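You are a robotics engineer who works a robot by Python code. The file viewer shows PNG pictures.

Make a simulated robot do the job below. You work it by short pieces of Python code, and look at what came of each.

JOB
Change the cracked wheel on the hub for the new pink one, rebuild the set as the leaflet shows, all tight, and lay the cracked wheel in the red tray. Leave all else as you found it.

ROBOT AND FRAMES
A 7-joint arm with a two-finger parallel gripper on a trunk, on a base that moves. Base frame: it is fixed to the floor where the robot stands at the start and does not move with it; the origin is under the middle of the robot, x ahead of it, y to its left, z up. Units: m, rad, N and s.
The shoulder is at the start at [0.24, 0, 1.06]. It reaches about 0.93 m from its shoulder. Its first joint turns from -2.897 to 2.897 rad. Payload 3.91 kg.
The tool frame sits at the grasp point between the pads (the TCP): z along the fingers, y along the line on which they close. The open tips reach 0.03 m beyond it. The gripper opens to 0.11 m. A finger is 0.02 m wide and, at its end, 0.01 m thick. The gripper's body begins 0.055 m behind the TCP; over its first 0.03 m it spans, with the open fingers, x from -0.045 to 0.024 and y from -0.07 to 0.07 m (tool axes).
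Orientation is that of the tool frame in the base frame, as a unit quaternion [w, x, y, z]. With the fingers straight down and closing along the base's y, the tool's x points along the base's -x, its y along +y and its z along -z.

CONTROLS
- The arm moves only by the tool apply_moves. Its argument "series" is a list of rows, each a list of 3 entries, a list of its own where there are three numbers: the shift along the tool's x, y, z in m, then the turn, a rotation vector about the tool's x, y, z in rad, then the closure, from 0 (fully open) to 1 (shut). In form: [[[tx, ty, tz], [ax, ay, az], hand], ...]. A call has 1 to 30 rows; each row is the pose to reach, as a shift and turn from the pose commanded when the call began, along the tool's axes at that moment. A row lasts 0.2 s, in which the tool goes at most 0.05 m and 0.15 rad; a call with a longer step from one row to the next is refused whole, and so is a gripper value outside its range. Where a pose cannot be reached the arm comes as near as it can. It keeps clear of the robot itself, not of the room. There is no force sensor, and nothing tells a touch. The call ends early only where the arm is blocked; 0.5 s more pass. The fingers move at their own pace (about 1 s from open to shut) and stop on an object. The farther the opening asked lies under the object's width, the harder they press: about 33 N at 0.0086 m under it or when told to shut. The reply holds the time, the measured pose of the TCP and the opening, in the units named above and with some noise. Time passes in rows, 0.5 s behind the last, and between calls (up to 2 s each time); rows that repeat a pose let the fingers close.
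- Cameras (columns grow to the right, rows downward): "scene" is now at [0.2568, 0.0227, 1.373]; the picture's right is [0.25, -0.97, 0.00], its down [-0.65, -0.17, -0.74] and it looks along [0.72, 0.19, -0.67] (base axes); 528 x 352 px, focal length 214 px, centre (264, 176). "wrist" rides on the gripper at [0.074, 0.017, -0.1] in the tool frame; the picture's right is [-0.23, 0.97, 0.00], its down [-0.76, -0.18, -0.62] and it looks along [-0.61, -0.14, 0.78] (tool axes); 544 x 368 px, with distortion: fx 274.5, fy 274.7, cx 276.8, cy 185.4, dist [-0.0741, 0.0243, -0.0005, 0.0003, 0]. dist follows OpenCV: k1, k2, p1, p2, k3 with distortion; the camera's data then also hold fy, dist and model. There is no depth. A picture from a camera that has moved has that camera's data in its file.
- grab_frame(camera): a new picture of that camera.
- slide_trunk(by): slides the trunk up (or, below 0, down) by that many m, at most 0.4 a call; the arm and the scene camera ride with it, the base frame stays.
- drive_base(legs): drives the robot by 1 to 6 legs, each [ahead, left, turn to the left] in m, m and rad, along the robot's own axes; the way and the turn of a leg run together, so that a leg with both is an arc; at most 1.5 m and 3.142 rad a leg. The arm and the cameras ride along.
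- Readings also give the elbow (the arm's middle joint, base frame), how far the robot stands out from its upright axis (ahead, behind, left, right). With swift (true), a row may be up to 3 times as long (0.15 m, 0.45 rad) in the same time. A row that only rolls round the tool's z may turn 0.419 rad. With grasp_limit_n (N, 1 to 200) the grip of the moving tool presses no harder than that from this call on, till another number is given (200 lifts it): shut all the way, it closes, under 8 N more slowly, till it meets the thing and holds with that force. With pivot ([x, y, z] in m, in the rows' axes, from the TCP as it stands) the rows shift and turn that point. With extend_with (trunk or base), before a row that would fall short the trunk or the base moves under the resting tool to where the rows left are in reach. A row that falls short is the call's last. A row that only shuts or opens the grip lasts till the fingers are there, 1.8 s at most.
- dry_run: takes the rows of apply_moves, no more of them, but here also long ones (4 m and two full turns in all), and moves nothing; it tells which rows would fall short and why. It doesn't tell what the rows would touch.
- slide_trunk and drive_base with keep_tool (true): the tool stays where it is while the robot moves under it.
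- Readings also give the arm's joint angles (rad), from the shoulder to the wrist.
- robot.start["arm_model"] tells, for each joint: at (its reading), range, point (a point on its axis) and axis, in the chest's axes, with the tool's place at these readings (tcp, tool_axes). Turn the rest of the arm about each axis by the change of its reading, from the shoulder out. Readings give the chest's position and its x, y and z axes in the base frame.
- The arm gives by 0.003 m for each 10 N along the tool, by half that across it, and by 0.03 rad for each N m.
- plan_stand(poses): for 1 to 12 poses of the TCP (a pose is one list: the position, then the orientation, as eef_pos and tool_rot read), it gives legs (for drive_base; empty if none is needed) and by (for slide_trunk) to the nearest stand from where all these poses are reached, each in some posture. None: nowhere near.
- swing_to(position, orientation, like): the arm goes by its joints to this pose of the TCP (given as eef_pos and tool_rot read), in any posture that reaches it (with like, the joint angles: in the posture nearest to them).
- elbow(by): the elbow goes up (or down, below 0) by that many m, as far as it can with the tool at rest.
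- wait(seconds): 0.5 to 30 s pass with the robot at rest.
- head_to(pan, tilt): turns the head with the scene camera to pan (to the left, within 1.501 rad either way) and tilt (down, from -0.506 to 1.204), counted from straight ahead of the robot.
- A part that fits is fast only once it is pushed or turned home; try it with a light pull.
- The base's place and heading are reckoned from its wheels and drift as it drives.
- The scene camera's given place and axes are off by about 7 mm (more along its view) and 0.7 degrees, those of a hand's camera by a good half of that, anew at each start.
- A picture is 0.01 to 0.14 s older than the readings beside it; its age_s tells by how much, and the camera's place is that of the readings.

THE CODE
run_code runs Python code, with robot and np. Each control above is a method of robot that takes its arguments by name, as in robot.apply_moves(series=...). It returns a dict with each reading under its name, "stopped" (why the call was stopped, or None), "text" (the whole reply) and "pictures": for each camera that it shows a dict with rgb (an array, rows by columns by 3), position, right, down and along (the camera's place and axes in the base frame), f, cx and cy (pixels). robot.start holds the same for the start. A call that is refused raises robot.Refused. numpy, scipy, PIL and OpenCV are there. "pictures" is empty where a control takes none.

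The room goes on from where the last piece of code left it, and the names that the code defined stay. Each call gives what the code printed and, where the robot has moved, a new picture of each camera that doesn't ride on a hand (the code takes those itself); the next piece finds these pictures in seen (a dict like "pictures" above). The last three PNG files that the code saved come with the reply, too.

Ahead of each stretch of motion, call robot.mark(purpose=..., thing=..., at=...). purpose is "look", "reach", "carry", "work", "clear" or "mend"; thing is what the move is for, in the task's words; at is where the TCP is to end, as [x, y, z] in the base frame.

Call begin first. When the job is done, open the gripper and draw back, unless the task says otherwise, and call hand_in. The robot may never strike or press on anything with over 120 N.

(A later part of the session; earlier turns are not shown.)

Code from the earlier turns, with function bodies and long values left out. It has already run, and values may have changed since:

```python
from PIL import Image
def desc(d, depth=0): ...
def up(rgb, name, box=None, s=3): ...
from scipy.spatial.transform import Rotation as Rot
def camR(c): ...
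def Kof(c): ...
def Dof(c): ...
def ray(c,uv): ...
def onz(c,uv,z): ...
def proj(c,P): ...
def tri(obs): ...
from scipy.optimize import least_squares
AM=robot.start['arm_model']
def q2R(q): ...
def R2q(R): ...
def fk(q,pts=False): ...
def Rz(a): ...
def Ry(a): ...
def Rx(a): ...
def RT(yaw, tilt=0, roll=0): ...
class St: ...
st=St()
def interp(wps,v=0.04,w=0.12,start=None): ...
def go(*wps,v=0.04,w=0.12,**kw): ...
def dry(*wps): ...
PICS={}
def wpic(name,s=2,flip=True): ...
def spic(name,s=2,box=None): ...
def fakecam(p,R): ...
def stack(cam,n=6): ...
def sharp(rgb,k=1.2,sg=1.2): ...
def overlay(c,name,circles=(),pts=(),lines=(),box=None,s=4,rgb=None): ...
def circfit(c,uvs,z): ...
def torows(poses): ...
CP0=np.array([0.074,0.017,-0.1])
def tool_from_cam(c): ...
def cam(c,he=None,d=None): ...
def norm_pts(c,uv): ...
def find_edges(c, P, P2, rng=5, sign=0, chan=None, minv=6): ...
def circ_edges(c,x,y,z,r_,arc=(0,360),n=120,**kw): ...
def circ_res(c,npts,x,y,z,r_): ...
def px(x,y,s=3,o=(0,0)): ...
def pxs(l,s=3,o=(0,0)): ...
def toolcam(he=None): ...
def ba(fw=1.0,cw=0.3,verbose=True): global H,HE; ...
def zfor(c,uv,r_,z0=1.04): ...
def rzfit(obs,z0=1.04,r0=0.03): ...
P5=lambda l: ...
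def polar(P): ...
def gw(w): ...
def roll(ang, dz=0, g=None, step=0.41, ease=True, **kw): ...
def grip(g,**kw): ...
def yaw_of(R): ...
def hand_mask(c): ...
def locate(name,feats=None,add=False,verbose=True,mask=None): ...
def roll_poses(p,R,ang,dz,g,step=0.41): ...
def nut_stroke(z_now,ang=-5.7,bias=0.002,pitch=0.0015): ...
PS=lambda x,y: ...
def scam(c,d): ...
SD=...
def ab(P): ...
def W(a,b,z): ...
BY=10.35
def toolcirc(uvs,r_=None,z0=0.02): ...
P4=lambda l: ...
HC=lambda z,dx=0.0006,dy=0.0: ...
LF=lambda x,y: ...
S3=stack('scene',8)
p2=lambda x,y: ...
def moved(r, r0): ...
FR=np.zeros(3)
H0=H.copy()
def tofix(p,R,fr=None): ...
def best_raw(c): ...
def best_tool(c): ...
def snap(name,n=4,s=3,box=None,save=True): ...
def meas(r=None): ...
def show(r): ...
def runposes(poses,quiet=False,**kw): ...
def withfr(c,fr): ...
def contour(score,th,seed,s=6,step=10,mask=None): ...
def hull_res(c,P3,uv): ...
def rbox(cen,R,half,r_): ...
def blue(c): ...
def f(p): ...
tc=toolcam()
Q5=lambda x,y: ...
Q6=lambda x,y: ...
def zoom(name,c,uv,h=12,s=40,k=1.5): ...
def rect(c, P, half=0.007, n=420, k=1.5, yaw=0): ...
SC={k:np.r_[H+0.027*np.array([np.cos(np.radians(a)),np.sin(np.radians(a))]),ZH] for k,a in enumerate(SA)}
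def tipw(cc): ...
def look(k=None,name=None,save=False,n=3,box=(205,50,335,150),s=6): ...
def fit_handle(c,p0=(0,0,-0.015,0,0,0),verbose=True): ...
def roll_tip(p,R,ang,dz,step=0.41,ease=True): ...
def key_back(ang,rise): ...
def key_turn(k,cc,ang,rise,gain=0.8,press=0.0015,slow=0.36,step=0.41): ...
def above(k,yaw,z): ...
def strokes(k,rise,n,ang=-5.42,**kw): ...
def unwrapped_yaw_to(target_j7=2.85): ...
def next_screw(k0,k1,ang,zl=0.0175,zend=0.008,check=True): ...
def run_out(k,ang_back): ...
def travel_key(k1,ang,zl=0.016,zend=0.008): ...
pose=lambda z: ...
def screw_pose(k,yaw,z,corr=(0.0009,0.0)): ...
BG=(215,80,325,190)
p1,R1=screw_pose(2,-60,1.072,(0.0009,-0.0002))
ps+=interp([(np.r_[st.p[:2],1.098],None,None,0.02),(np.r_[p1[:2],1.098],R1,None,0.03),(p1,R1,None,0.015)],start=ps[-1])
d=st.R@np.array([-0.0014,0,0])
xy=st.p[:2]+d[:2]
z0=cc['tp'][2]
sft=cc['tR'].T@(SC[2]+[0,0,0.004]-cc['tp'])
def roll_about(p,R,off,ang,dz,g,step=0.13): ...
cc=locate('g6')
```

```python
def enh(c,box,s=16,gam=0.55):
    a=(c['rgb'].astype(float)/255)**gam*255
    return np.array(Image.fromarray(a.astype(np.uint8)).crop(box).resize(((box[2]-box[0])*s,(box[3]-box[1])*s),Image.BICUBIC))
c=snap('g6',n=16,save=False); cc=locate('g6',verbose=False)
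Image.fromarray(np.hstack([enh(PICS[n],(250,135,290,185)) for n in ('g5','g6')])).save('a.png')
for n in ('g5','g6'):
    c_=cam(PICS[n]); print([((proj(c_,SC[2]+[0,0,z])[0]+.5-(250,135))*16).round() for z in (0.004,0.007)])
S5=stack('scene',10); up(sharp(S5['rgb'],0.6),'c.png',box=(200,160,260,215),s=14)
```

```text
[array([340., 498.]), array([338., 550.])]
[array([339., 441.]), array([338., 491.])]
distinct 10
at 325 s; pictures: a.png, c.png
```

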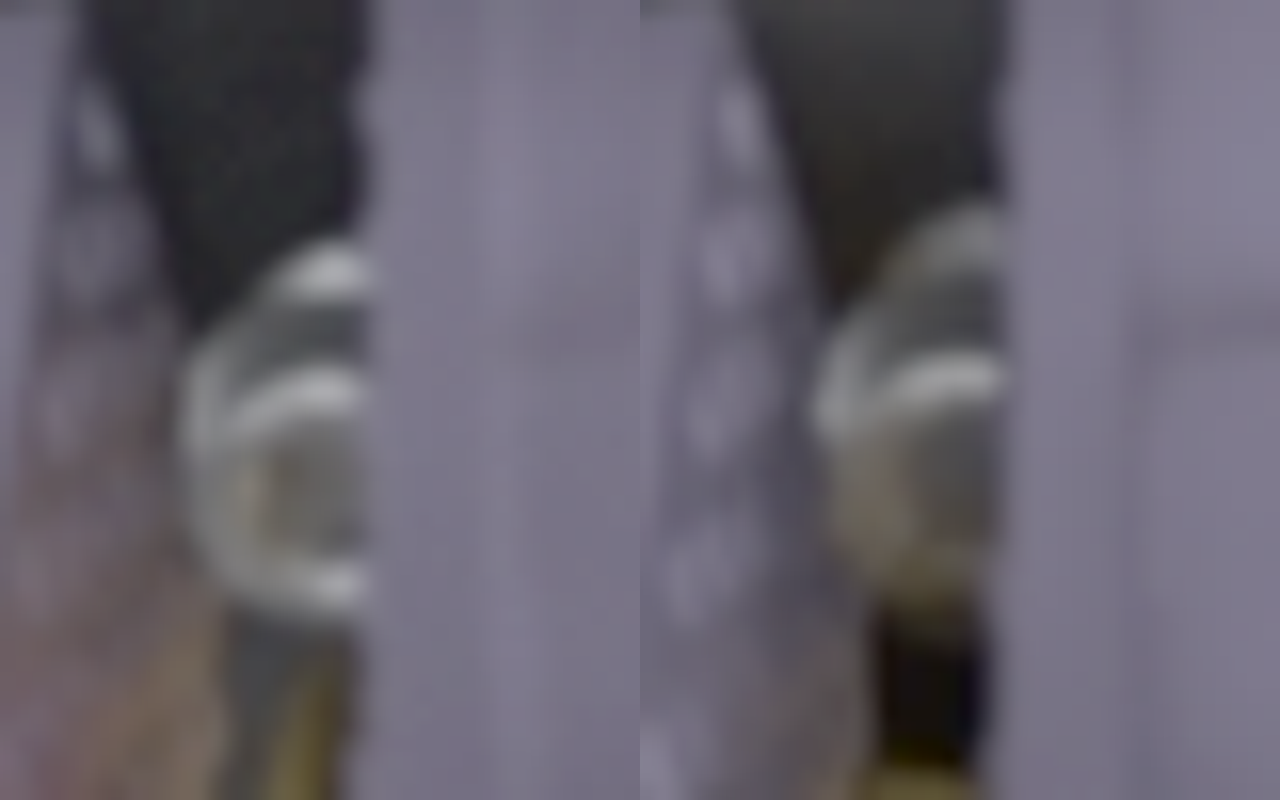

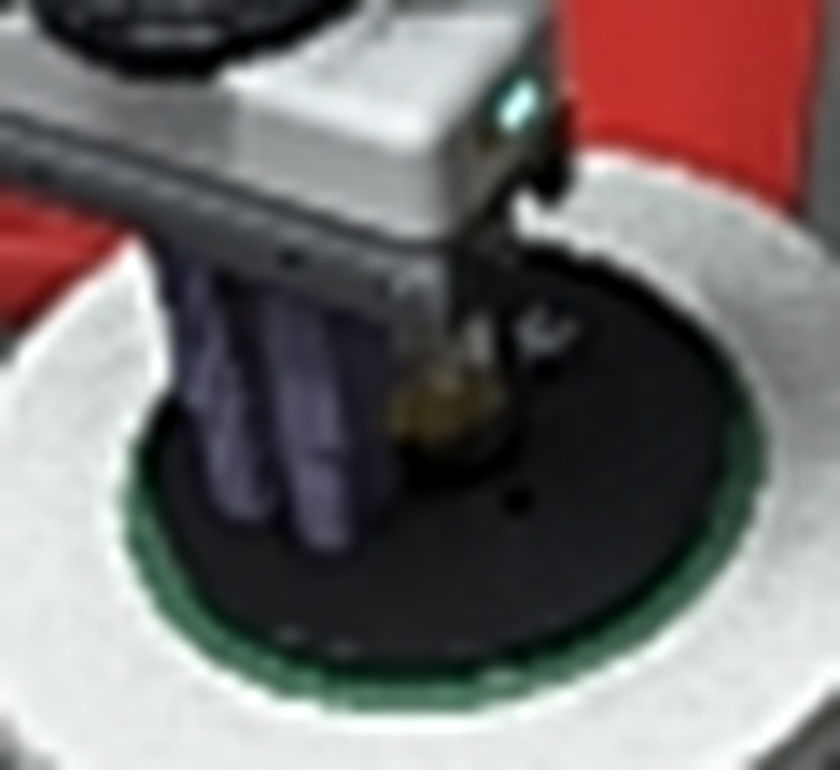

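```python
r=go((st.p+[0,0,-0.003],None,1.0,0.003),quiet=True)
robot.mark(purpose='reach',thing='flange, by its boss',at=[0.7112,0.15,1.0505])
RF=RT(BY); p0=HC(0,0.0011,-0.0004)
ps=[(st.p,st.R,gw(0.017))]
ps+=interp([(np.r_[st.p[:2],1.075],None,gw(0.019),0.015),(np.r_[st.p[:2],1.098],RT(-3),gw(0.04),0.015),(p0+[0,0,1.098],RF,gw(0.052),0.02),(p0+[0,0,1.08],RF,gw(0.052),0.012)],start=ps[-1])
r=runposes(ps)
c=snap('f4',n=6,box=(150,20,400,240),s=4); cc=locate('f4')
```

```text
t 328.5 pos [0.7107 0.1489 1.079 ] err_mm [-1.6 -0.7 -1. ] rot err [-0.     0.004  0.002] w 0.052 stop None q [0.475, 1.756, -1.351, 1.899, -1.319, 1.714, -1.861]
f4 tool [0.7106 0.1496 1.0792] -cmd [-1.67  0.   -0.85] -H [-0.57 -0.4 ] z axis [-0.0037  0.0022 -1.    ] yaw 10.53 d [-0.9  0.5  0.3  1.2 -0.4  0. ] [('white', 60), ('green', 58)]
at 329 s; pictures: scene, f4.png
```

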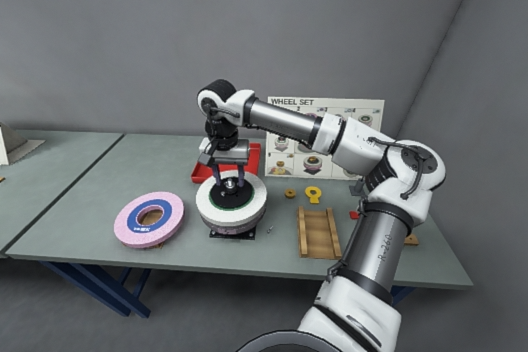

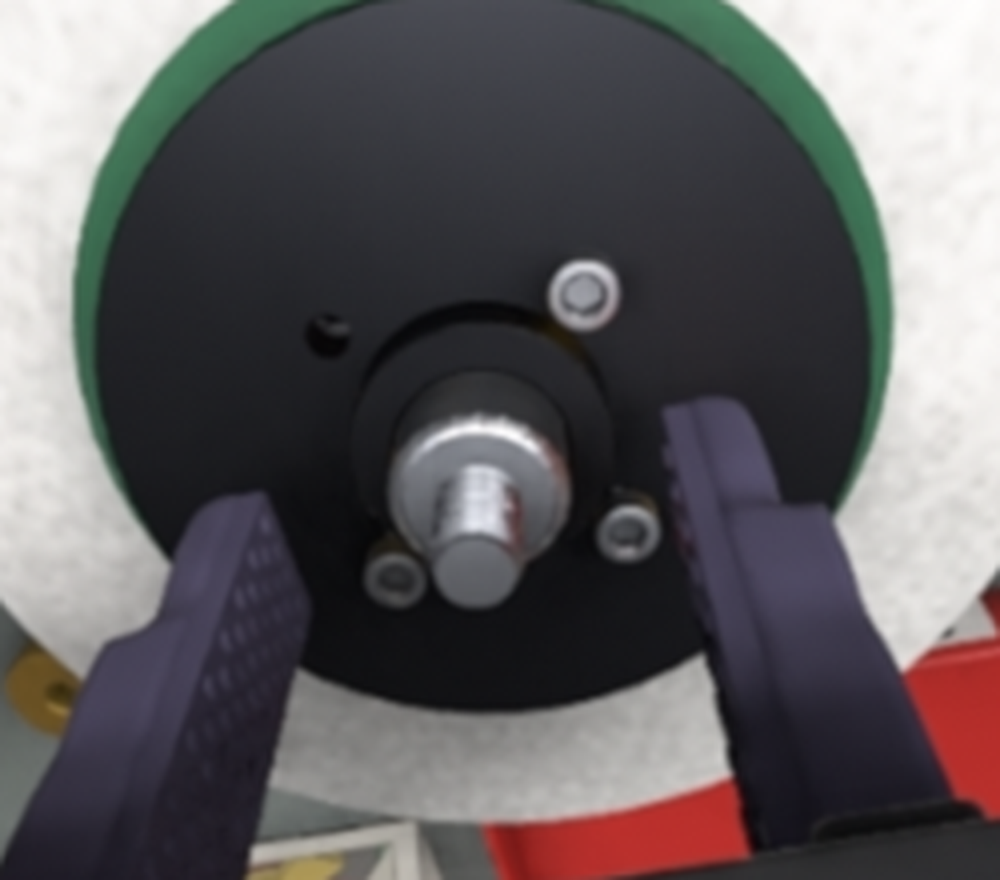

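```python
p0=np.r_[st.p[:2]+[0.0005,0.0002],0]
r=go((p0+[0,0,1.060],None,None,0.012),(p0+[0,0,1.0498],None,None,0.005),quiet=True)
r=grip(1.0,quiet=True)
c=snap('f5',n=6,box=(150,20,400,240),s=4); cc=locate('f5'); FG=(cc['tp'].copy(),cc['tR'].copy()); FGCMD=(st.p.copy(),st.R.copy())
robot.mark(purpose='carry',thing='flange with its loose screws to the bench',at=W(0.058,-0.55,0.921).tolist())
r=go((p0+[0,0,1.0628],None,1.0,0.003))
c=snap('f6',n=6,box=(150,20,400,240),s=4); cc=locate('f6',feats=['white'])
```

```text
f5 tool [0.7113 0.1501 1.0512] -cmd [-1.45  0.27  1.4 ] -H [0.15 0.07] z axis [-0.001   0.0028 -1.    ] yaw 10.47 d [-1.   0.8 -0.1  0.9  0.2 -0. ] [('white', 46), ('green', 64)]
t 332.3 pos [0.7128 0.149  1.0591] err_mm [ 0.  -0.8 -3.7] rot err [0.002 0.002 0.002] w 0.0394 stop None q [0.478, 1.733, -1.384, 1.916, -1.353, 1.686, -1.857]
f6 tool [0.7114 0.1498 1.0587] -cmd [-1.37  0.03 -4.13] -H [ 0.23 -0.17] z axis [-0.0028  0.0031 -1.    ] yaw 10.47 d [-1.3  0.4 -0.5  0.9  0.  -0. ] [('white', 45)]
at 332 s; pictures: scene, f5.png, f6.png
```

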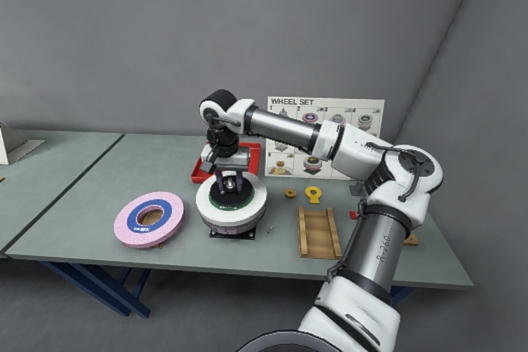

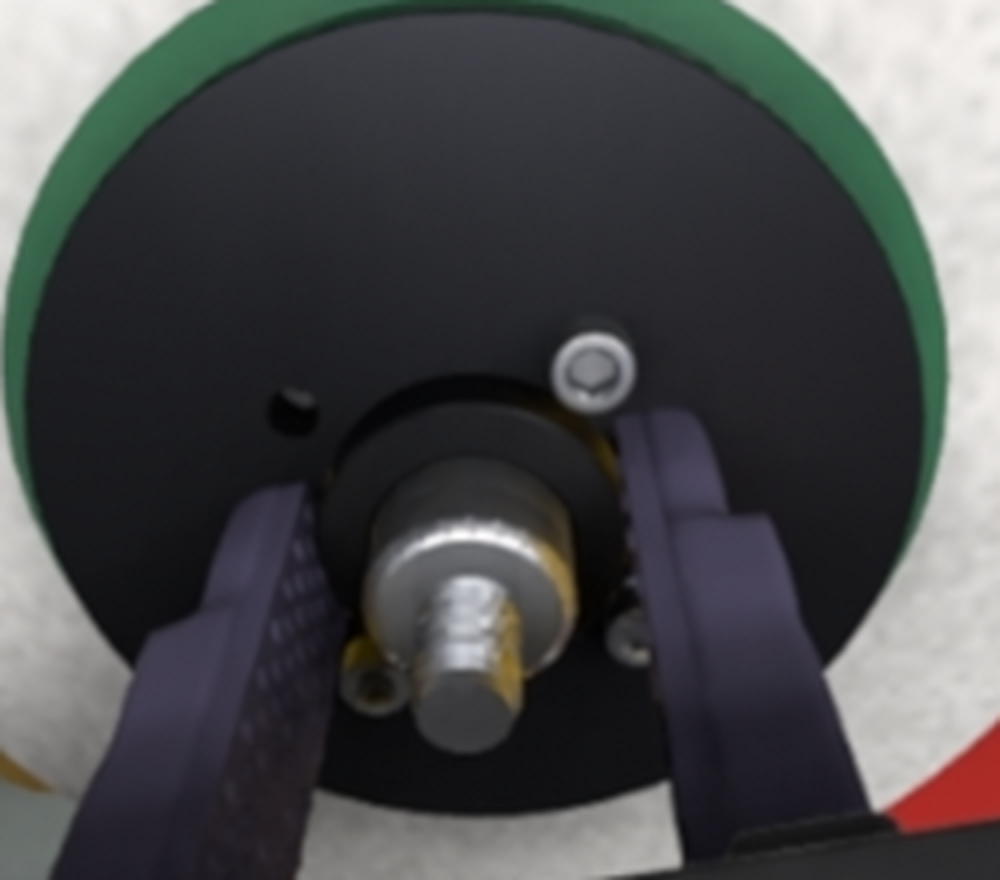

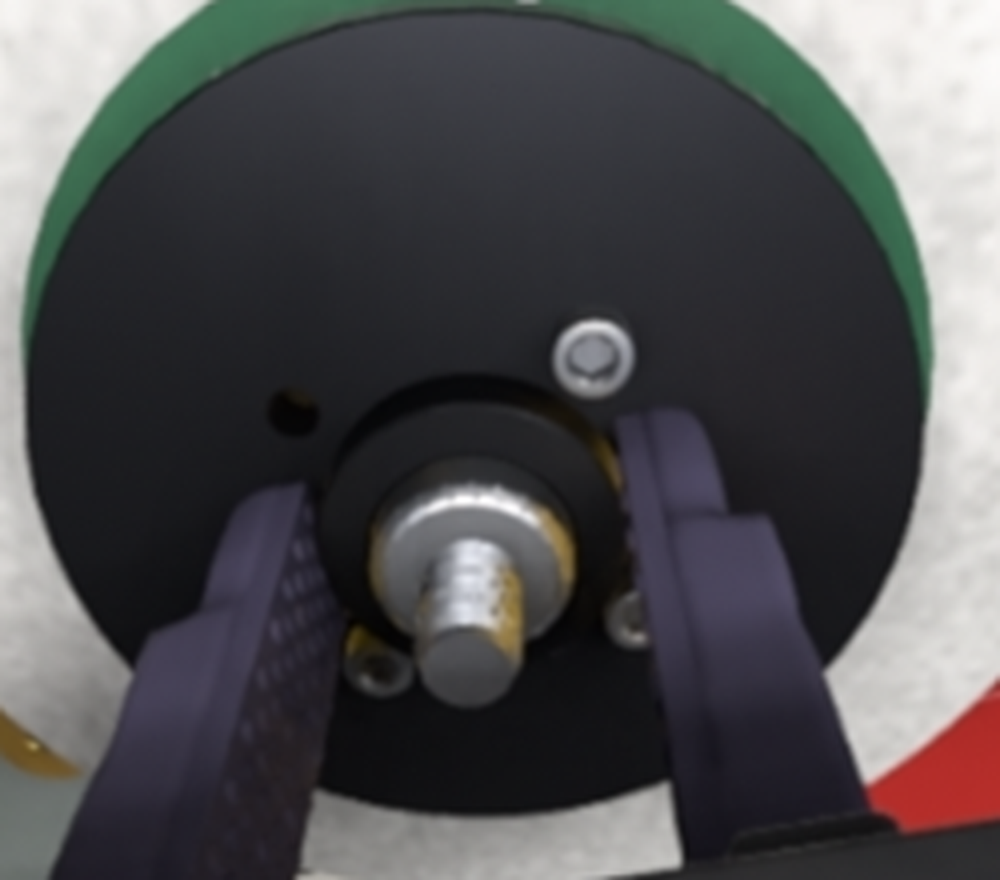

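```python
PF=W(0.058,-0.55,0); RF2=RT(BY-90)
wps=[(p0+[0,0,1.092],None,1.0,0.006),(p0+[0,0,1.138],None,1.0,0.015),(W(0.0,-0.05,1.14),RT(0),1.0,0.025),(W(0.02,-0.20,1.125),RT(-25),1.0,0.035),(W(0.05,-0.50,1.04),RT(-72),1.0,0.035),(PF+[0,0,0.99],RF2,1.0,0.025),(PF+[0,0,0.96],RF2,1.0,0.015)]
dry(*wps)
r=go(*wps)
c=snap('f7',n=4,s=2)
S7=stack('scene',10); PICS['S7']=S7; up(sharp(S7['rgb'],0.6),'c.png',box=(185,160,295,250),s=10)
```

```text
every row is in reach
t 339.3 pos [ 0.8679 -0.3801  0.9591] err_mm [ 0.9  0.5 -0.9] rot err [0.001 0.004 0.006] w 0.0394 stop None q [1.094, 1.614, -1.593, 1.176, -1.52, 1.569, -1.677]
distinct 10
at 339 s; pictures: scene, f7.png, c.png
```

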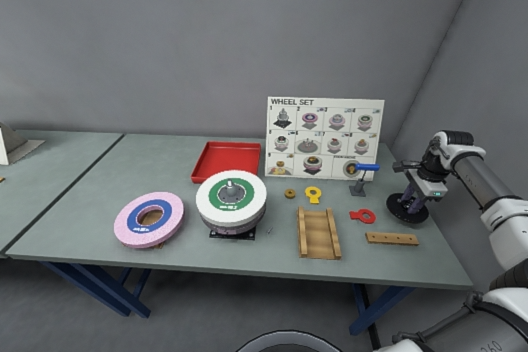

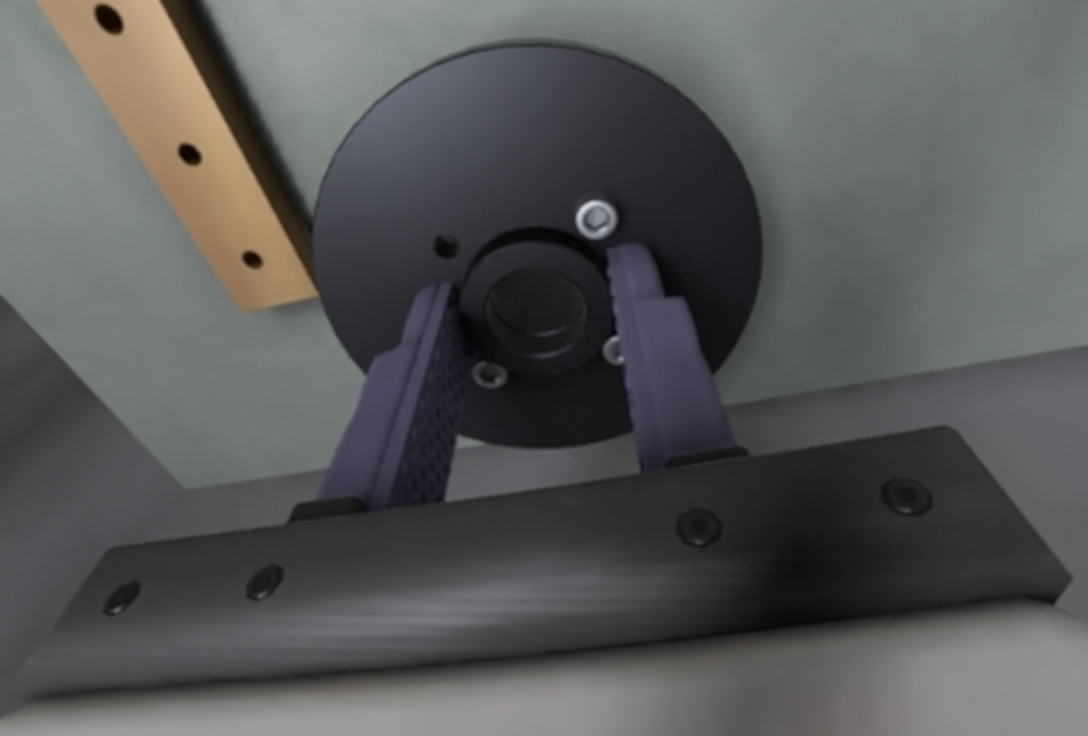

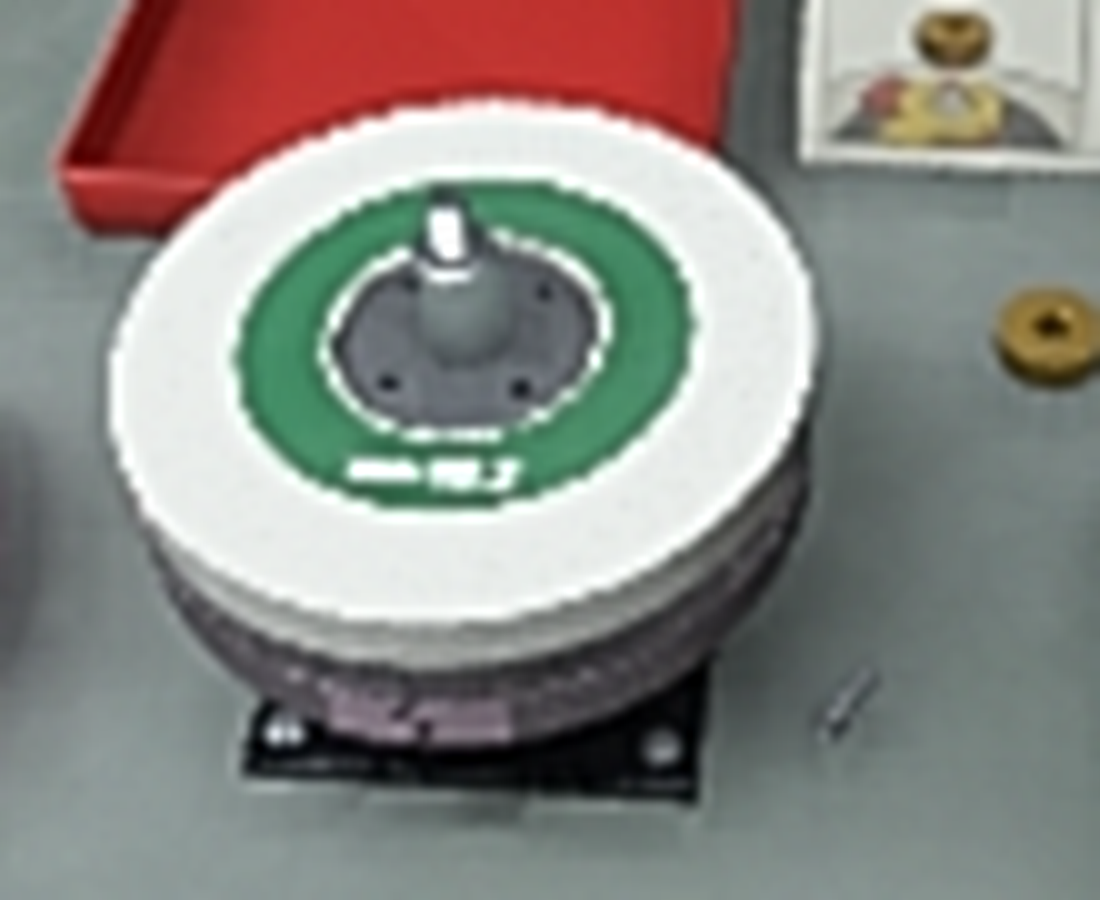

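```python
r=go((PF+[0,0,0.943],None,1.0,0.009),(PF+[0,0,0.9215],None,1.0,0.003))
c=snap('f8',n=4,s=2); FLP=best_tool(c); FLCMD=(st.p.copy(),st.R.copy()); print(FLP[0])
```

```text
t 341.8 pos [ 0.868  -0.3811  0.9213] err_mm [ 1.  -0.5 -0.2] rot err [0.001 0.004 0.006] w 0.0394 stop None q [1.093, 1.566, -1.628, 1.171, -1.553, 1.518, -1.679]
[ 0.8682 -0.3817  0.9222]
at 342 s; pictures: scene, f8.png
```

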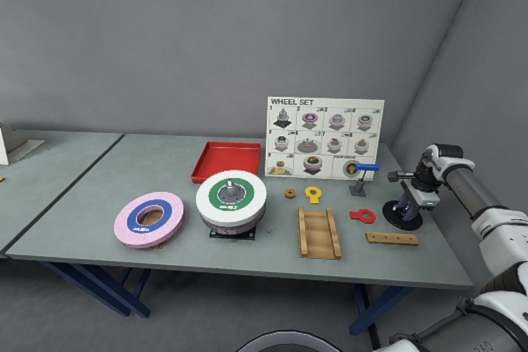

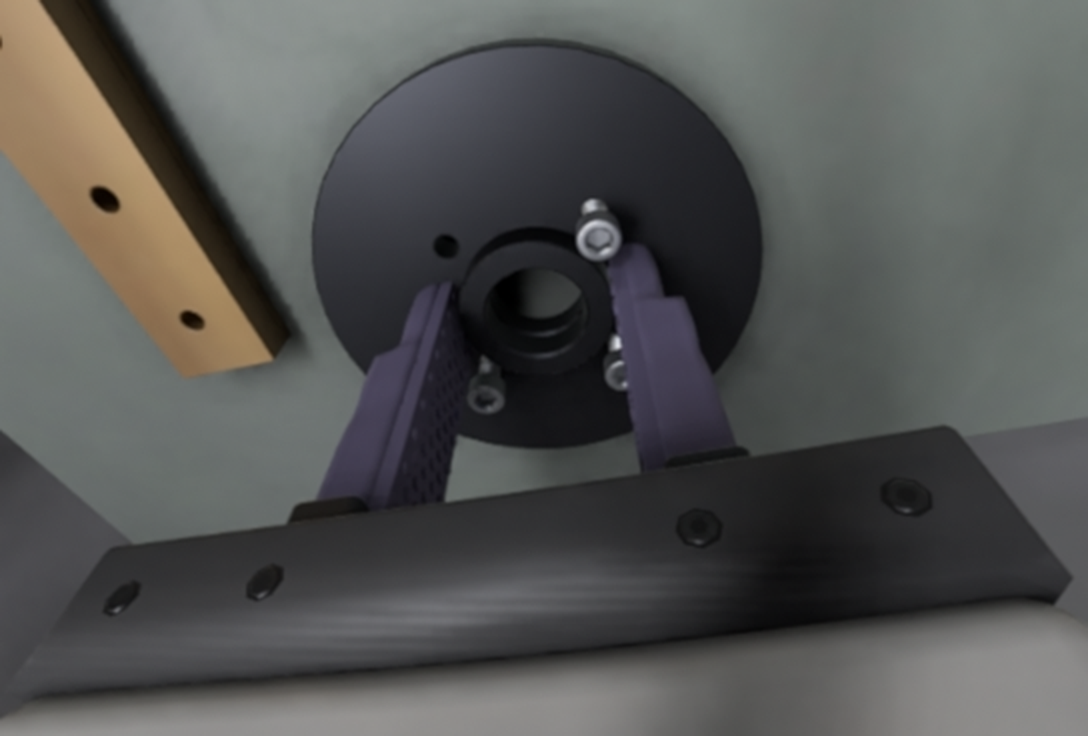

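```python
for nm,S,pts,o,s_c in [('S7',S7,[(440,622),(440,668),(430,700),(420,745)],(185,160),10),('S3',S3,[(450,682),(450,738),(440,772),(440,836)],(215,115),10)]:
    cs=scam(S,SD); print(nm,[round(zfor(cs,px(*u_,s_c,o),0.1,1.0),4) for u_ in pts])
QL=np.array(AM['range'])
def ik_set(p,R,chest,n=40,seed=0,q0=None):
    rng=np.random.default_rng(seed); out=[]
    for i in range(n):
        q=rng.uniform(QL[:,0],QL[:,1])*0.8+0.2*QL.mean(1) if q0 is None else np.clip(q0+rng.normal(0,0.3,7)*(i>0),QL[:,0]+.01,QL[:,1]-.01)
        def f(q):
            T,R_=fkf(q); return np.r_[T+chest-p,0.3*Rot.from_matrix(R_@R.T).as_rotvec()]
        s_=least_squares(f,q,bounds=(QL[:,0],QL[:,1]),max_nfev=60)
        if np.abs(s_.fun).max()<1e-4: out.append(s_.x)
    return out
AX=np.array(AM['axis']); AX/=np.linalg.norm(AX,axis=1)[:,None]; AP=np.array(AM['point']); AT=np.array(AM['at'])
KK=np.array([[[0,-a[2],a[1]],[a[2],0,-a[0]],[-a[1],a[0],0]] for a in AX]); KK2=KK@KK
def fkf(q,pts=False):
    R=np.eye(3); t=np.zeros(3); P=[]; d=q-AT
    for i in range(7):
        P.append(R@AP[i]+t); Ri=np.eye(3)+np.sin(d[i])*KK[i]+(1-np.cos(d[i]))*KK2[i]; t=R@(AP[i]-Ri@AP[i])+t; R=R@Ri
    T=R@np.array(AM['tcp'])+t; R_=R@np.array(AM['tool_axes']).T
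    return (T,R_,np.array(P)) if pts else (T,R_)
RH=RT(BY,90,90); print(RH)
tests={'hub':(W(-0.09,0,0.995),RH),'hub hi':(W(-0.09,0,1.09),RH),'hub back':(W(-0.15,0,0.96),RH),'rest':(W(-0.125,-0.26,0.912),RH),'rest back':(W(-0.18,-0.26,0.912),RH),'pink':(W(-0.13,0.26,0.912),RH),'pink back':(W(-0.18,0.26,0.912),RH),'park':(W(-0.205,0.48,0.893),RH),'park back':(W(-0.255,0.48,0.893),RH)}
def survey(chest):
    for k,(p,R) in tests.items():
        sol=ik_set(p,R,chest,n=14)
        if not sol: print(k,'none'); continue
        sol=sorted(sol,key=lambda q:-np.min(np.minimum(q-QL[:,0],QL[:,1]-q)[[0,1,2,4,5,6]]))
        print(k,len(sol),[(q.round(1).tolist(),(fkf(q,True)[2][3]+chest).round(2).tolist()) for q in sol[:2]])
survey(np.array([0.0,0.03,1.15]))
```

```text
S7 [np.float64(1.0036), np.float64(0.9834), np.float64(0.9687), np.float64(0.9466)]
S3 [np.float64(1.0052), np.float64(0.9856), np.float64(0.9731), np.float64(0.9487)]
[[-0.1797  0.      0.9837]
 [ 0.9837  0.      0.1797]
 [-0.      1.     -0.    ]]
hub 10 [([0.4, -0.0, -0.6, 2.3, -0.0, -0.7, 1.6], [0.13, 0.04, 0.79]), ([-1.4, -0.0, 1.2, 2.3, -0.1, -0.7, 1.7], [0.13, 0.02, 0.79])]
hub hi 7 [([-0.6, 0.2, 0.5, 2.4, -0.0, -1.0, 1.5], [0.2, 0.08, 0.81]), ([0.1, 0.2, -0.4, 2.4, -0.0, -1.0, 1.7], [0.21, 0.03, 0.81])]
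hub back 9 [([0.5, -0.3, -0.6, 2.4, 0.2, -0.6, 1.2], [0.04, 0.09, 0.8]), ([0.7, -0.4, -0.8, 2.4, 0.2, -0.6, 1.1], [0.04, 0.11, 0.8])]
rest 11 [([0.8, 0.0, -0.2, 2.0, 1.1, -0.8, 0.6], [0.14, 0.01, 0.79]), ([-0.3, 0.0, 0.9, 2.0, 1.1, -0.8, 0.6], [0.14, 0.02, 0.79])]
rest back 11 [([0.1, -0.1, 0.5, 2.1, 1.2, -0.9, 0.6], [0.1, 0.01, 0.79]), ([-0.9, -0.5, 1.3, 2.1, 1.3, -0.4, 0.9], [0.03, -0.12, 0.83])]
pink 12 [([-1.2, 0.0, 0.2, 2.0, 2.0, 0.8, -0.6], [0.13, 0.07, 0.79]), ([-0.7, 0.0, -0.2, 2.0, 2.0, 0.9, -0.6], [0.13, 0.07, 0.79])]
pink back 8 [([-0.9, -0.0, -0.1, 2.1, 1.9, 0.9, -0.6], [0.11, 0.05, 0.79]), ([-2.4, 0.8, 1.9, 2.1, -1.1, -0.1, 1.9], [-0.06, 0.24, 0.9])]
park 12 [([-1.6, 0.4, 0.3, 1.4, 1.6, 1.1, -0.3], [0.11, 0.21, 0.84]), ([-1.2, 0.4, -0.2, 1.4, 1.8, 1.2, -0.3], [0.16, 0.2, 0.84])]
park back 11 [([-1.6, 0.4, 0.2, 1.5, 1.6, 1.2, -0.3], [0.11, 0.19, 0.83]), ([-1.4, 0.4, -0.0, 1.5, 1.7, 1.3, -0.3], [0.12, 0.19, 0.83])]
at 342 s; pictures: none, as the robot has not moved
```

```python
def swing_of(q,chest):
    T,R_,P=fkf(q,True); s,e,w=P[1],P[3],P[5]; u=(w-s)/np.linalg.norm(w-s)
    dn=np.array([0,0,-1.]); dn=dn-u*(dn@u); dn/=np.linalg.norm(dn); rt=np.cross(dn,u); v=e-s
    return np.degrees(np.arctan2(v@rt,v@dn))   # 0: elbow down, +90: elbow to the right
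def ik_sw(p,R,chest,sw,q0):
    def f(q):
        T,R_=fkf(q); return np.r_[T+chest-p,0.3*Rot.from_matrix(R_@R.T).as_rotvec(),0.002*((swing_of(q,chest)-sw+180)%360-180)]
    s_=least_squares(f,q0,max_nfev=80); return s_.x,np.abs(s_.fun).max()
print(swing_of(np.array(st.last['joint angles']),0))
def margin(q): return np.min(np.minimum(q-QL[:,0],QL[:,1]-q))
tests.update({'spacer':(W(0,0,1.0),RT(-80)),'spacer hi':(W(0,0,1.11),RT(-80)),'sp on rest':(W(-0.035,-0.26,0.955),RT(-80))})
for chest in (np.array([-0.03,0.08,1.15]),):
  for sw in (40,70):
    print('chest',chest,'swing',sw)
    for k,(p,R) in tests.items():
        out=[]
        for q0 in ([0.6,1.0,-1.2,2.0,0.0,-1.0,2.0],[0.6,1.0,-1.2,2.0,-2.5,1.0,-1.0]):
            q,e=ik_sw(p,R,chest,sw,np.array(q0)); q[[4,6]]=(q[[4,6]]+np.pi)%(2*np.pi)-np.pi
            out.append((q.round(1).tolist(),round(margin(q),2),round(e,3)))
        print('  ',k,out,(fkf(q,True)[2][3]+chest).round(2))
r=robot.plan_stand(poses=[np.r_[p,R2q(R)].tolist() for p,R in tests.values()]); print(r['text'])
```

```text
92.5725570040706
chest [-0.03  0.08  1.15] swing 40
   hub [([1.3, 0.6, -1.7, 2.2, -0.2, -0.7, 2.4], np.float64(0.35), np.float64(0.0)), ([1.3, 0.6, -1.7, 2.2, 2.9, 0.7, -0.7], np.float64(-0.04), np.float64(0.0))] [ 0.16 -0.11  0.86]
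   hub hi [([1.1, 0.7, -1.3, 2.3, -0.0, -0.9, 2.3], np.float64(0.26), np.float64(0.0)), ([1.1, 0.7, -1.3, 2.3, 3.1, 0.9, -0.9], np.float64(-0.27), np.float64(0.0))] [ 0.21 -0.12  0.88]
   hub back [([1.6, 0.6, -2.0, 2.3, -0.4, -0.6, 2.5], np.float64(0.23), np.float64(0.0)), ([1.6, 0.6, -2.0, 2.3, 2.8, 0.6, -0.7], np.float64(0.1), np.float64(0.0))] [ 0.09 -0.12  0.85]
   rest [([1.7, 0.6, -1.5, 1.8, 1.4, -0.3, 0.8], np.float64(0.75), np.float64(0.0)), ([1.7, 0.6, -1.5, 1.8, -1.8, 0.3, -2.3], np.float64(0.69), np.float64(0.0))] [ 0.08 -0.13  0.85]
   rest back [([2.0, 0.6, -1.7, 1.9, 1.5, -0.4, 0.7], np.float64(0.63), np.float64(0.0)), ([2.0, 0.6, -1.7, 1.9, -1.7, 0.4, -2.4], np.float64(0.6), np.float64(0.0))] [ 0.03 -0.12  0.85]
   pink [([0.6, 0.6, -1.8, 2.0, -0.9, -1.2, 2.9], np.float64(0.14), np.float64(0.0)), ([0.6, 0.6, -1.8, 2.0, 2.3, 1.2, -0.3], np.float64(0.55), np.float64(0.0))] [0.25 0.   0.85]
   pink back [([0.7, 0.6, -1.9, 2.1, -0.9, -1.3, 2.9], np.float64(0.14), np.float64(0.0)), ([0.7, 0.6, -1.9, 2.1, 2.2, 1.3, -0.3], np.float64(0.44), np.float64(0.0))] [ 0.24 -0.02  0.85]
   park [([-0.4, 0.6, -1.3, 1.6, -1.0, -1.6, 3.0], np.float64(0.02), np.float64(0.0)), ([-0.4, 0.6, -1.3, 1.6, 2.2, 1.6, -0.2], np.float64(0.45), np.float64(0.0))] [0.26 0.19 0.86]
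   park back [([-0.4, 0.6, -1.4, 1.7, -1.0, -1.7, 3.0], np.float64(0.04), np.float64(0.0)), ([-0.4, 0.6, -1.4, 1.7, 2.2, 1.7, -0.2], np.float64(0.33), np.float64(0.0))] [0.25 0.19 0.86]
   spacer [([0.3, 1.2, -0.7, 1.1, 0.8, -2.1, 1.9], np.float64(-0.06), np.float64(0.0)), ([0.3, 1.2, -0.7, 1.1, -2.3, 2.1, -1.2], np.float64(-0.06), np.float64(0.0))] [0.41 0.01 1.05]
   spacer hi [([0.2, 1.4, -0.7, 1.0, 0.9, -2.2, 1.9], np.float64(-0.17), np.float64(0.0)), ([0.2, 1.4, -0.7, 1.0, -2.3, 2.2, -1.3], np.float64(-0.17), np.float64(0.0))] [0.43 0.03 1.13]
   sp on rest [([0.6, 1.3, -0.7, 0.9, 0.8, -1.9, 1.4], np.float64(0.09), np.float64(0.0)), ([0.6, 1.3, -0.7, 0.9, -2.4, 1.9, -1.7], np.float64(0.09), np.float64(0.0))] [ 0.38 -0.09  1.06]
chest [-0.03  0.08  1.15] swing 70
   hub [([1.2, 1.1, -1.8, 2.2, -0.4, -0.9, 3.0], np.float64(-0.01), np.float64(0.0)), ([1.2, 1.1, -1.8, 2.2, 2.7, 0.9, -0.1], np.float64(0.16), np.float64(0.0))] [ 0.22 -0.2   0.98]
   hub hi [([1.1, 1.2, -1.6, 2.3, -0.1, -1.0, 2.8], np.float64(0.15), np.float64(0.0)), ([1.1, 1.2, -1.6, 2.3, 3.0, 1.0, -0.3], np.float64(-0.14), np.float64(0.0))] [ 0.24 -0.21  1.01]
   hub back [([1.4, 1.1, -2.0, 2.3, -0.6, -0.9, 3.1], np.float64(-0.08), np.float64(0.0)), ([1.4, 1.1, -2.0, 2.3, 2.5, 0.9, -0.1], np.float64(0.23), np.float64(0.0))] [ 0.16 -0.22  0.96]
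   rest [([1.7, 1.0, -1.8, 1.8, 1.8, 0.1, 0.7], np.float64(0.75), np.float64(0.0)), ([1.7, 1.0, -1.8, 1.8, -1.3, -0.1, -2.4], np.float64(0.6), np.float64(0.0))] [ 0.08 -0.22  0.95]
   rest back [([1.8, 1.0, -1.9, 1.9, -1.9, -0.0, -1.9], np.float64(0.63), np.float64(0.0)), ([1.8, 1.0, -1.9, 1.9, 1.3, 0.1, 1.2], np.float64(0.63), np.float64(0.0))] [ 0.02 -0.22  0.95]
   pink [([0.4, 1.0, -1.9, 2.0, -0.7, -1.5, -3.1], np.float64(-0.1), np.float64(0.0)), ([0.4, 1.0, -1.9, 2.0, 2.5, 1.5, 0.0], np.float64(0.38), np.float64(0.0))] [ 0.36 -0.01  0.95]
   pink back [([0.4, 1.0, -2.0, 2.1, -0.7, -1.7, -3.1], np.float64(-0.1), np.float64(0.0)), ([0.4, 1.0, -2.0, 2.1, 2.4, 1.7, 0.0], np.float64(0.35), np.float64(0.0))] [ 0.35 -0.02  0.95]
   park [([-0.3, 1.0, -1.7, 1.6, -0.6, -1.8, -3.0], np.float64(-0.03), np.float64(0.0)), ([-0.3, 1.0, -1.7, 1.6, 2.6, 1.8, 0.1], np.float64(0.19), np.float64(0.0))] [0.34 0.21 0.95]
   park back [([-0.4, 1.0, -1.8, 1.7, -0.6, -1.9, -3.0], np.float64(-0.03), np.float64(0.0)), ([-0.4, 1.0, -1.8, 1.7, 2.6, 1.9, 0.1], np.float64(0.06), np.float64(0.0))] [0.34 0.22 0.95]
   spacer [([0.4, 1.5, -1.2, 1.1, 1.3, -1.8, 2.0], np.float64(0.18), np.float64(0.0)), ([0.4, 1.5, -1.2, 1.1, -1.8, 1.8, -1.1], np.float64(0.18), np.float64(0.0))] [ 0.41 -0.04  1.12]
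   spacer hi [([0.4, 1.6, -1.1, 1.0, 1.4, -2.0, 2.0], np.float64(0.05), np.float64(0.0)), ([0.4, 1.6, -1.1, 1.0, -1.8, 2.0, -1.1], np.float64(0.05), np.float64(0.0))] [ 0.42 -0.02  1.19]
   sp on rest [([0.7, 1.4, -1.2, 0.9, 1.3, -1.7, 1.5], np.float64(0.28), np.float64(0.0)), ([0.7, 1.4, -1.2, 0.9, -1.9, 1.7, -1.6], np.float64(0.28), np.float64(0.0))] [ 0.37 -0.13  1.11]
legs: [[-0.15, 0.0, 0.0], [0.0, 0.0, 0.262]]
by: 0.0
at 342 s; pictures: scene
```

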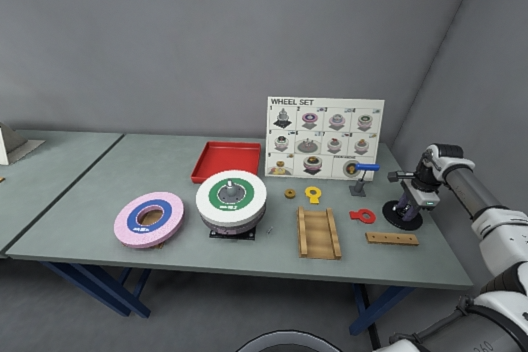

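```python
def onx(uv,x=0.01):
    o,d=ray(tc,uv); return o+d*(x-o[0])/d[0]
for u_ in [(912,376),(975,375),(993,447),(1023,447),(1047,530),(1097,675),(955,680)]: print(u_,onx(px(*u_))-[0,0.0391/2,0])
for u_ in [(682,425),(632,438),(603,520),(566,537),(478,748)]: print(u_,onx(px(*u_))+[0,0.0391/2,0])
RH=RT(BY,90,-90); print(RH)
for k in list(tests)[:9]: tests[k]=(tests[k][0],RH)
chest=np.array([0.0,-0.03,1.15])
for sw in (30,60):
    print('swing',sw)
    for k,(p,R) in tests.items():
        q,e=ik_sw(p,R,chest,sw if p[2]<2 and R is RH else 80,np.array([0.6,1.0,-1.2,2.0,0.0,-1.0,-1.0])); q[[4,6]]=(q[[4,6]]+np.pi)%(2*np.pi)-np.pi
        print('  ',k,q.round(2).tolist(),round(margin(q),2),round(e,3),(fkf(q,True)[2][3]+chest).round(2))
```

```text
(912, 376) [0.01   0.0011 0.0293]
(975, 375) [0.01   0.0111 0.0252]
(993, 447) [0.01   0.0105 0.0028]
(1023, 447) [0.01   0.0144 0.0014]
(1047, 530) [ 0.01    0.0138 -0.0176]
(1097, 675) [ 0.01    0.0138 -0.0413]
(955, 680) [ 0.01    0.0002 -0.0391]
(682, 425) [0.01   0.0001 0.0288]
(632, 438) [ 0.01   -0.009   0.0279]
(603, 520) [ 0.01   -0.0086  0.0034]
(566, 537) [ 0.01   -0.0139  0.0007]
(478, 748) [ 0.01   -0.0139 -0.0386]
[[ 0.1797 -0.      0.9837]
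 [-0.9837  0.      0.1797]
 [-0.     -1.     -0.    ]]
swing 30
   hub [1.02, 0.47, -1.62, 2.24, -0.49, -0.91, -0.74] 0.33 0.0 [ 0.22 -0.15  0.83]
   hub hi [0.69, 0.55, -1.22, 2.33, -0.28, -1.13, -0.91] 0.24 0.0 [ 0.28 -0.13  0.85]
   hub back [1.4, 0.5, -2.07, 2.35, -0.66, -0.88, -0.62] 0.22 0.0 [ 0.16 -0.18  0.83]
   rest [1.91, 0.44, -1.81, 2.06, 0.73, -0.35, -1.83] 0.51 0.0 [ 0.08 -0.18  0.82]
   rest back [2.26, 0.47, -2.07, 2.18, 0.91, -0.38, -2.01] 0.38 0.0 [ 0.03 -0.16  0.82]
   pink [0.03, 0.47, -1.34, 1.8, -0.99, -1.27, -0.32] 0.74 0.0 [ 0.27 -0.    0.83]
   pink back [0.12, 0.45, -1.51, 1.9, -1.03, -1.38, -0.33] 0.63 0.0 [ 0.26 -0.01  0.83]
   park [-0.93, 0.7, -0.79, 1.14, -1.08, -1.46, -0.09] 0.55 0.0 [0.23 0.19 0.89]
   park back [-0.96, 0.66, -0.84, 1.23, -1.09, -1.56, -0.12] 0.45 0.0 [0.22 0.18 0.88]
   spacer [0.29, 1.55, -1.38, 1.17, 1.47, -1.74, 2.27] 0.27 0.0 [ 0.46 -0.1   1.15]
   spacer hi [0.24, 1.7, -1.29, 1.05, 1.55, -1.88, 2.23] 0.13 0.0 [ 0.45 -0.08  1.21]
   sp on rest [0.74, 1.48, -1.42, 1.23, 1.44, -1.68, 1.87] 0.32 0.0 [ 0.39 -0.25  1.12]
swing 60
   hub [0.92, 0.94, -1.78, 2.24, -0.51, -1.14, -0.26] 0.33 0.0 [ 0.3  -0.24  0.93]
   hub hi [0.82, 1.02, -1.53, 2.33, -0.26, -1.26, -0.42] 0.24 0.0 [ 0.34 -0.23  0.96]
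   hub back [1.07, 0.93, -2.02, 2.35, -0.68, -1.19, -0.18] 0.22 0.0 [ 0.26 -0.26  0.92]
   rest [1.7, 0.87, -1.91, 2.06, -0.51, -0.28, -0.27] 0.51 0.0 [ 0.1  -0.3   0.91]
   rest back [1.92, 0.89, -2.04, 2.18, -0.48, -0.23, -0.33] 0.38 0.0 [ 0.04 -0.29  0.91]
   pink [0.07, 0.88, -1.7, 1.8, -0.7, -1.58, -0.05] 0.43 0.0 [ 0.38 -0.01  0.92]
   pink back [0.07, 0.87, -1.78, 1.9, -0.73, -1.71, -0.06] 0.3 0.0 [ 0.37 -0.01  0.91]
   park [-0.75, 0.95, -1.36, 1.14, -0.64, -1.67, 0.09] 0.34 0.0 [0.29 0.2  0.95]
   park back [-0.77, 0.93, -1.4, 1.23, -0.64, -1.79, 0.07] 0.22 0.0 [0.29 0.2  0.94]
   spacer [0.29, 1.55, -1.38, 1.17, 1.47, -1.74, 2.27] 0.27 0.0 [ 0.46 -0.1   1.15]
   spacer hi [0.24, 1.7, -1.29, 1.05, 1.55, -1.88, 2.23] 0.13 0.0 [ 0.45 -0.08  1.21]
   sp on rest [0.74, 1.48, -1.42, 1.23, 1.44, -1.68, 1.87] 0.32 0.0 [ 0.39 -0.25  1.12]
at 342 s; pictures: none, as the robot has not moved
```

```python
robot.mark(purpose='clear',thing='flange on the bench',at=(PF+[0,0,1.06]).tolist())
ps=[(st.p+[0,0,-0.001],st.R,1.0),(st.p+[0,0,-0.001],st.R,gw(0.05))]
ps+=interp([(PF+[0,0,0.965],None,None,0.015),(PF+[0,0,1.07],None,gw(0.04),0.035)],start=ps[-1]); r=runposes(ps)
c=snap('f9',n=4,s=2)
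robot.mark(purpose='reach',thing='white wheel, by its rim',at=W(-0.103,0,0.998).tolist())
ch0=np.array(st.last['chest position']); r=robot.drive_base(legs=[[-0.21,0.04,0]]); st.last=r
st.p=st.p+np.r_[(np.array(r['chest position'])-ch0)[:2],0]; show(r); print(r['chest position'],r['chest axes'])
chest=np.array(r['chest position']); q0=np.array(r['joint angles'])
PG=W(-0.18,0,0.998)
q1,e=ik_sw(PG,RH,chest,55,np.array([1.0,0.9,-1.8,2.2,-0.5,-1.1,-0.3])); print(q1,e)
for s_ in np.linspace(0,1,9):
    T,R_,P=fkf(q0+(q1-q0)*s_,True); print(ab(T+chest+0.03*R_[:,2]).round(3),ab(P[5]+chest).round(3),ab(P[3]+chest).round(2))
```

```text
t 344.6 pos [ 0.8678 -0.3794  1.0681] err_mm [ 0.8  1.2 -1.9] rot err [ 0.002 -0.001  0.006] w 0.0394 stop None q [1.07, 1.759, -1.511, 1.107, -1.426, 1.707, -1.707]
t 346.6 pos [ 0.6595 -0.3411  1.0679] err_mm [ 1.6 -1.7 -2.1] rot err [ 0.002 -0.001  0.006] w 0.0394 stop None q [1.07, 1.759, -1.511, 1.105, -1.426, 1.707, -1.707]
[0.0011, -0.0307, 1.1507] [[1.0, -0.0003, 0.0007], [0.0003, 1.0, -0.0002], [-0.0007, 0.0002, 1.0]]
[ 1.122   0.8874 -2.0028  2.4853 -0.6292 -1.2357 -0.3256] 1.9373391779708982e-13
[-0.139 -0.473  1.039] [-0.14  -0.473  1.274] [-0.49 -0.39  1.22]
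[-0.07  -0.387  0.965] [-0.128 -0.426  1.189] [-0.49 -0.4   1.18]
[-0.026 -0.277  0.924] [-0.131 -0.368  1.113] [-0.49 -0.4   1.14]
[-0.008 -0.167  0.917] [-0.148 -0.301  1.05 ] [-0.49 -0.4   1.1 ]
[-0.012 -0.078  0.939] [-0.179 -0.23   1.003] [-0.5  -0.39  1.06]
[-0.031 -0.021  0.972] [-0.22  -0.16   0.975] [-0.51 -0.38  1.02]
[-0.06   0.003  0.999] [-0.271 -0.095  0.966] [-0.51 -0.36  0.98]
[-0.099  0.006  1.009] [-0.326 -0.04   0.974] [-0.52 -0.34  0.94]
[-0.15   0.     0.998] [-0.385  0.     0.998] [-0.53 -0.32  0.91]
at 347 s; pictures: scene, f9.png
```

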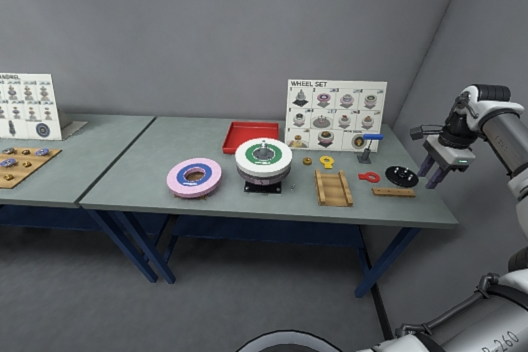

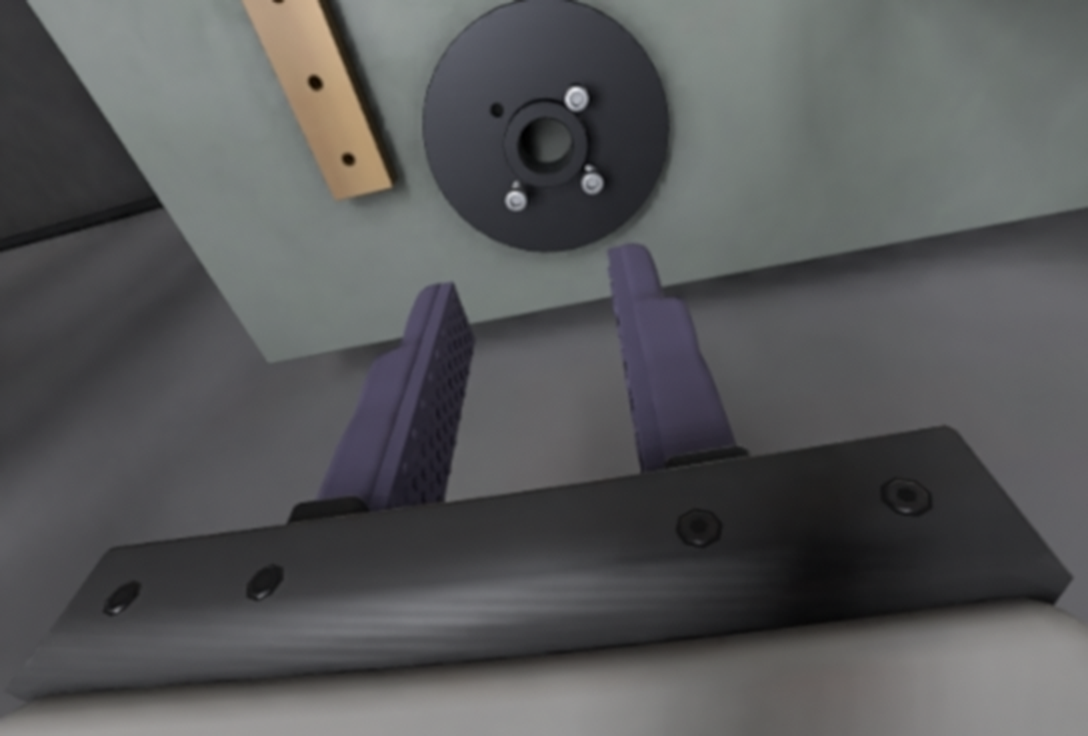

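```python
for PI in (W(-0.16,-0.22,1.10),W(-0.17,-0.17,1.10)):
    q1,e=ik_sw(PI,RH,chest,60,np.array([1.4,1.0,-1.8,2.2,-0.3,-0.6,-0.4])); print(q1,e,margin(q1))
    for s_ in np.linspace(0,1,7):
        T,R_,P=fkf(q0+(q1-q0)*s_,True); print('  ',ab(T+chest+0.03*R_[:,2]).round(3),ab(T+chest+R_@CP0).round(3),ab(P[5]+chest).round(3),ab(P[3]+chest).round(2))
```

```text
[ 1.5969  1.0248 -1.5524  2.4454  0.193  -0.706  -0.6808] 2.6832813748711715e-11 0.12021847692209287
   [-0.139 -0.473  1.039] [-0.123 -0.399  1.169] [-0.14  -0.473  1.274] [-0.49 -0.39  1.22]
   [-0.081 -0.367  0.995] [-0.106 -0.345  1.142] [-0.157 -0.447  1.202] [-0.52 -0.41  1.18]
   [-0.05  -0.267  1.017] [-0.107 -0.306  1.15 ] [-0.185 -0.41   1.146] [-0.55 -0.42  1.13]
   [-0.043 -0.214  1.075] [-0.125 -0.3    1.168] [-0.221 -0.364  1.109] [-0.58 -0.42  1.09]
   [-0.056 -0.21   1.124] [-0.156 -0.314  1.164] [-0.263 -0.315  1.09 ] [-0.61 -0.41  1.04]
   [-0.084 -0.224  1.132] [-0.2   -0.319  1.13 ] [-0.311 -0.266  1.089] [-0.64 -0.4   1.  ]
   [-0.13 -0.22  1.1 ] [-0.26  -0.294  1.083] [-0.365 -0.22   1.1  ] [-0.66 -0.38  0.96]
[ 1.5214  1.0203 -1.6003  2.5371  0.0517 -0.855  -0.584 ] 4.0473735474222394e-11 0.02855071557130806
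   [-0.139 -0.473  1.039] [-0.123 -0.399  1.169] [-0.14  -0.473  1.274] [-0.49 -0.39  1.22]
   [-0.073 -0.36   0.99 ] [-0.1   -0.334  1.136] [-0.151 -0.436  1.199] [-0.51 -0.41  1.18]
   [-0.041 -0.247  1.009] [-0.1   -0.283  1.143] [-0.177 -0.387  1.14 ] [-0.54 -0.42  1.13]
   [-0.037 -0.179  1.066] [-0.119 -0.265  1.16 ] [-0.213 -0.331  1.102] [-0.56 -0.42  1.09]
   [-0.053 -0.164  1.117] [-0.153 -0.27   1.158] [-0.259 -0.273  1.084] [-0.59 -0.41  1.04]
   [-0.087 -0.173  1.129] [-0.202 -0.27   1.127] [-0.313 -0.218  1.085] [-0.62 -0.4   1.  ]
   [-0.14 -0.17  1.1 ] [-0.27  -0.244  1.083] [-0.375 -0.17   1.1  ] [-0.64 -0.38  0.96]
at 347 s; pictures: none, as the robot has not moved
```

```python
def toreport(p,R):
    Rr=Rz(-FR[2]); h=np.r_[H0,0]
    return Rr@(np.array(p)-h-np.r_[FR[:2],0])+h, Rr@R
def swing(p,R,like):
    pr,Rr=toreport(p,R); r=robot.swing_to(position=pr.tolist(),orientation=R2q(Rr),like=list(map(float,like)))
    st.p,st.R,st.last=np.array(p),R,r; show(r); return r
PI=W(-0.155,-0.21,1.08); q1,e=ik_sw(PI,RH,chest,55,np.array([1.4,1.0,-1.8,2.2,-0.3,-0.6,-0.4])); print(q1)
r=swing(PI,RH,q1)
wps=[(W(-0.165,-0.10,1.03),RH,gw(0.033)),(W(-0.16,0,0.998),RH,gw(0.027),0.03)]
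r=dry(*wps)
if 'every row' in r['text']:
    r=go(*wps); c=snap('h1',n=6,s=3)
```

```text
[ 1.5951  0.9247 -1.5916  2.4347  0.1578 -0.7059 -0.7599]
t 351.0 pos [ 0.5957 -0.0835  1.0802] err_mm [-0.7  0.9  0.2] rot err [-0.002 -0.004  0.002] w 0.0394 stop None q [1.401, 1.899, -1.955, 2.438, -0.497, -0.923, 0.642]
every row is in reach
t 353.2 pos [0.5539 0.1203 0.9979] err_mm [ 0.1 -0.9 -0.1] rot err [-0.003  0.001 -0.003] w 0.0268 stop None q [0.757, 1.56, -2.07, 2.454, -0.4, -1.583, 0.298]
at 353 s; pictures: scene, h1.png
```

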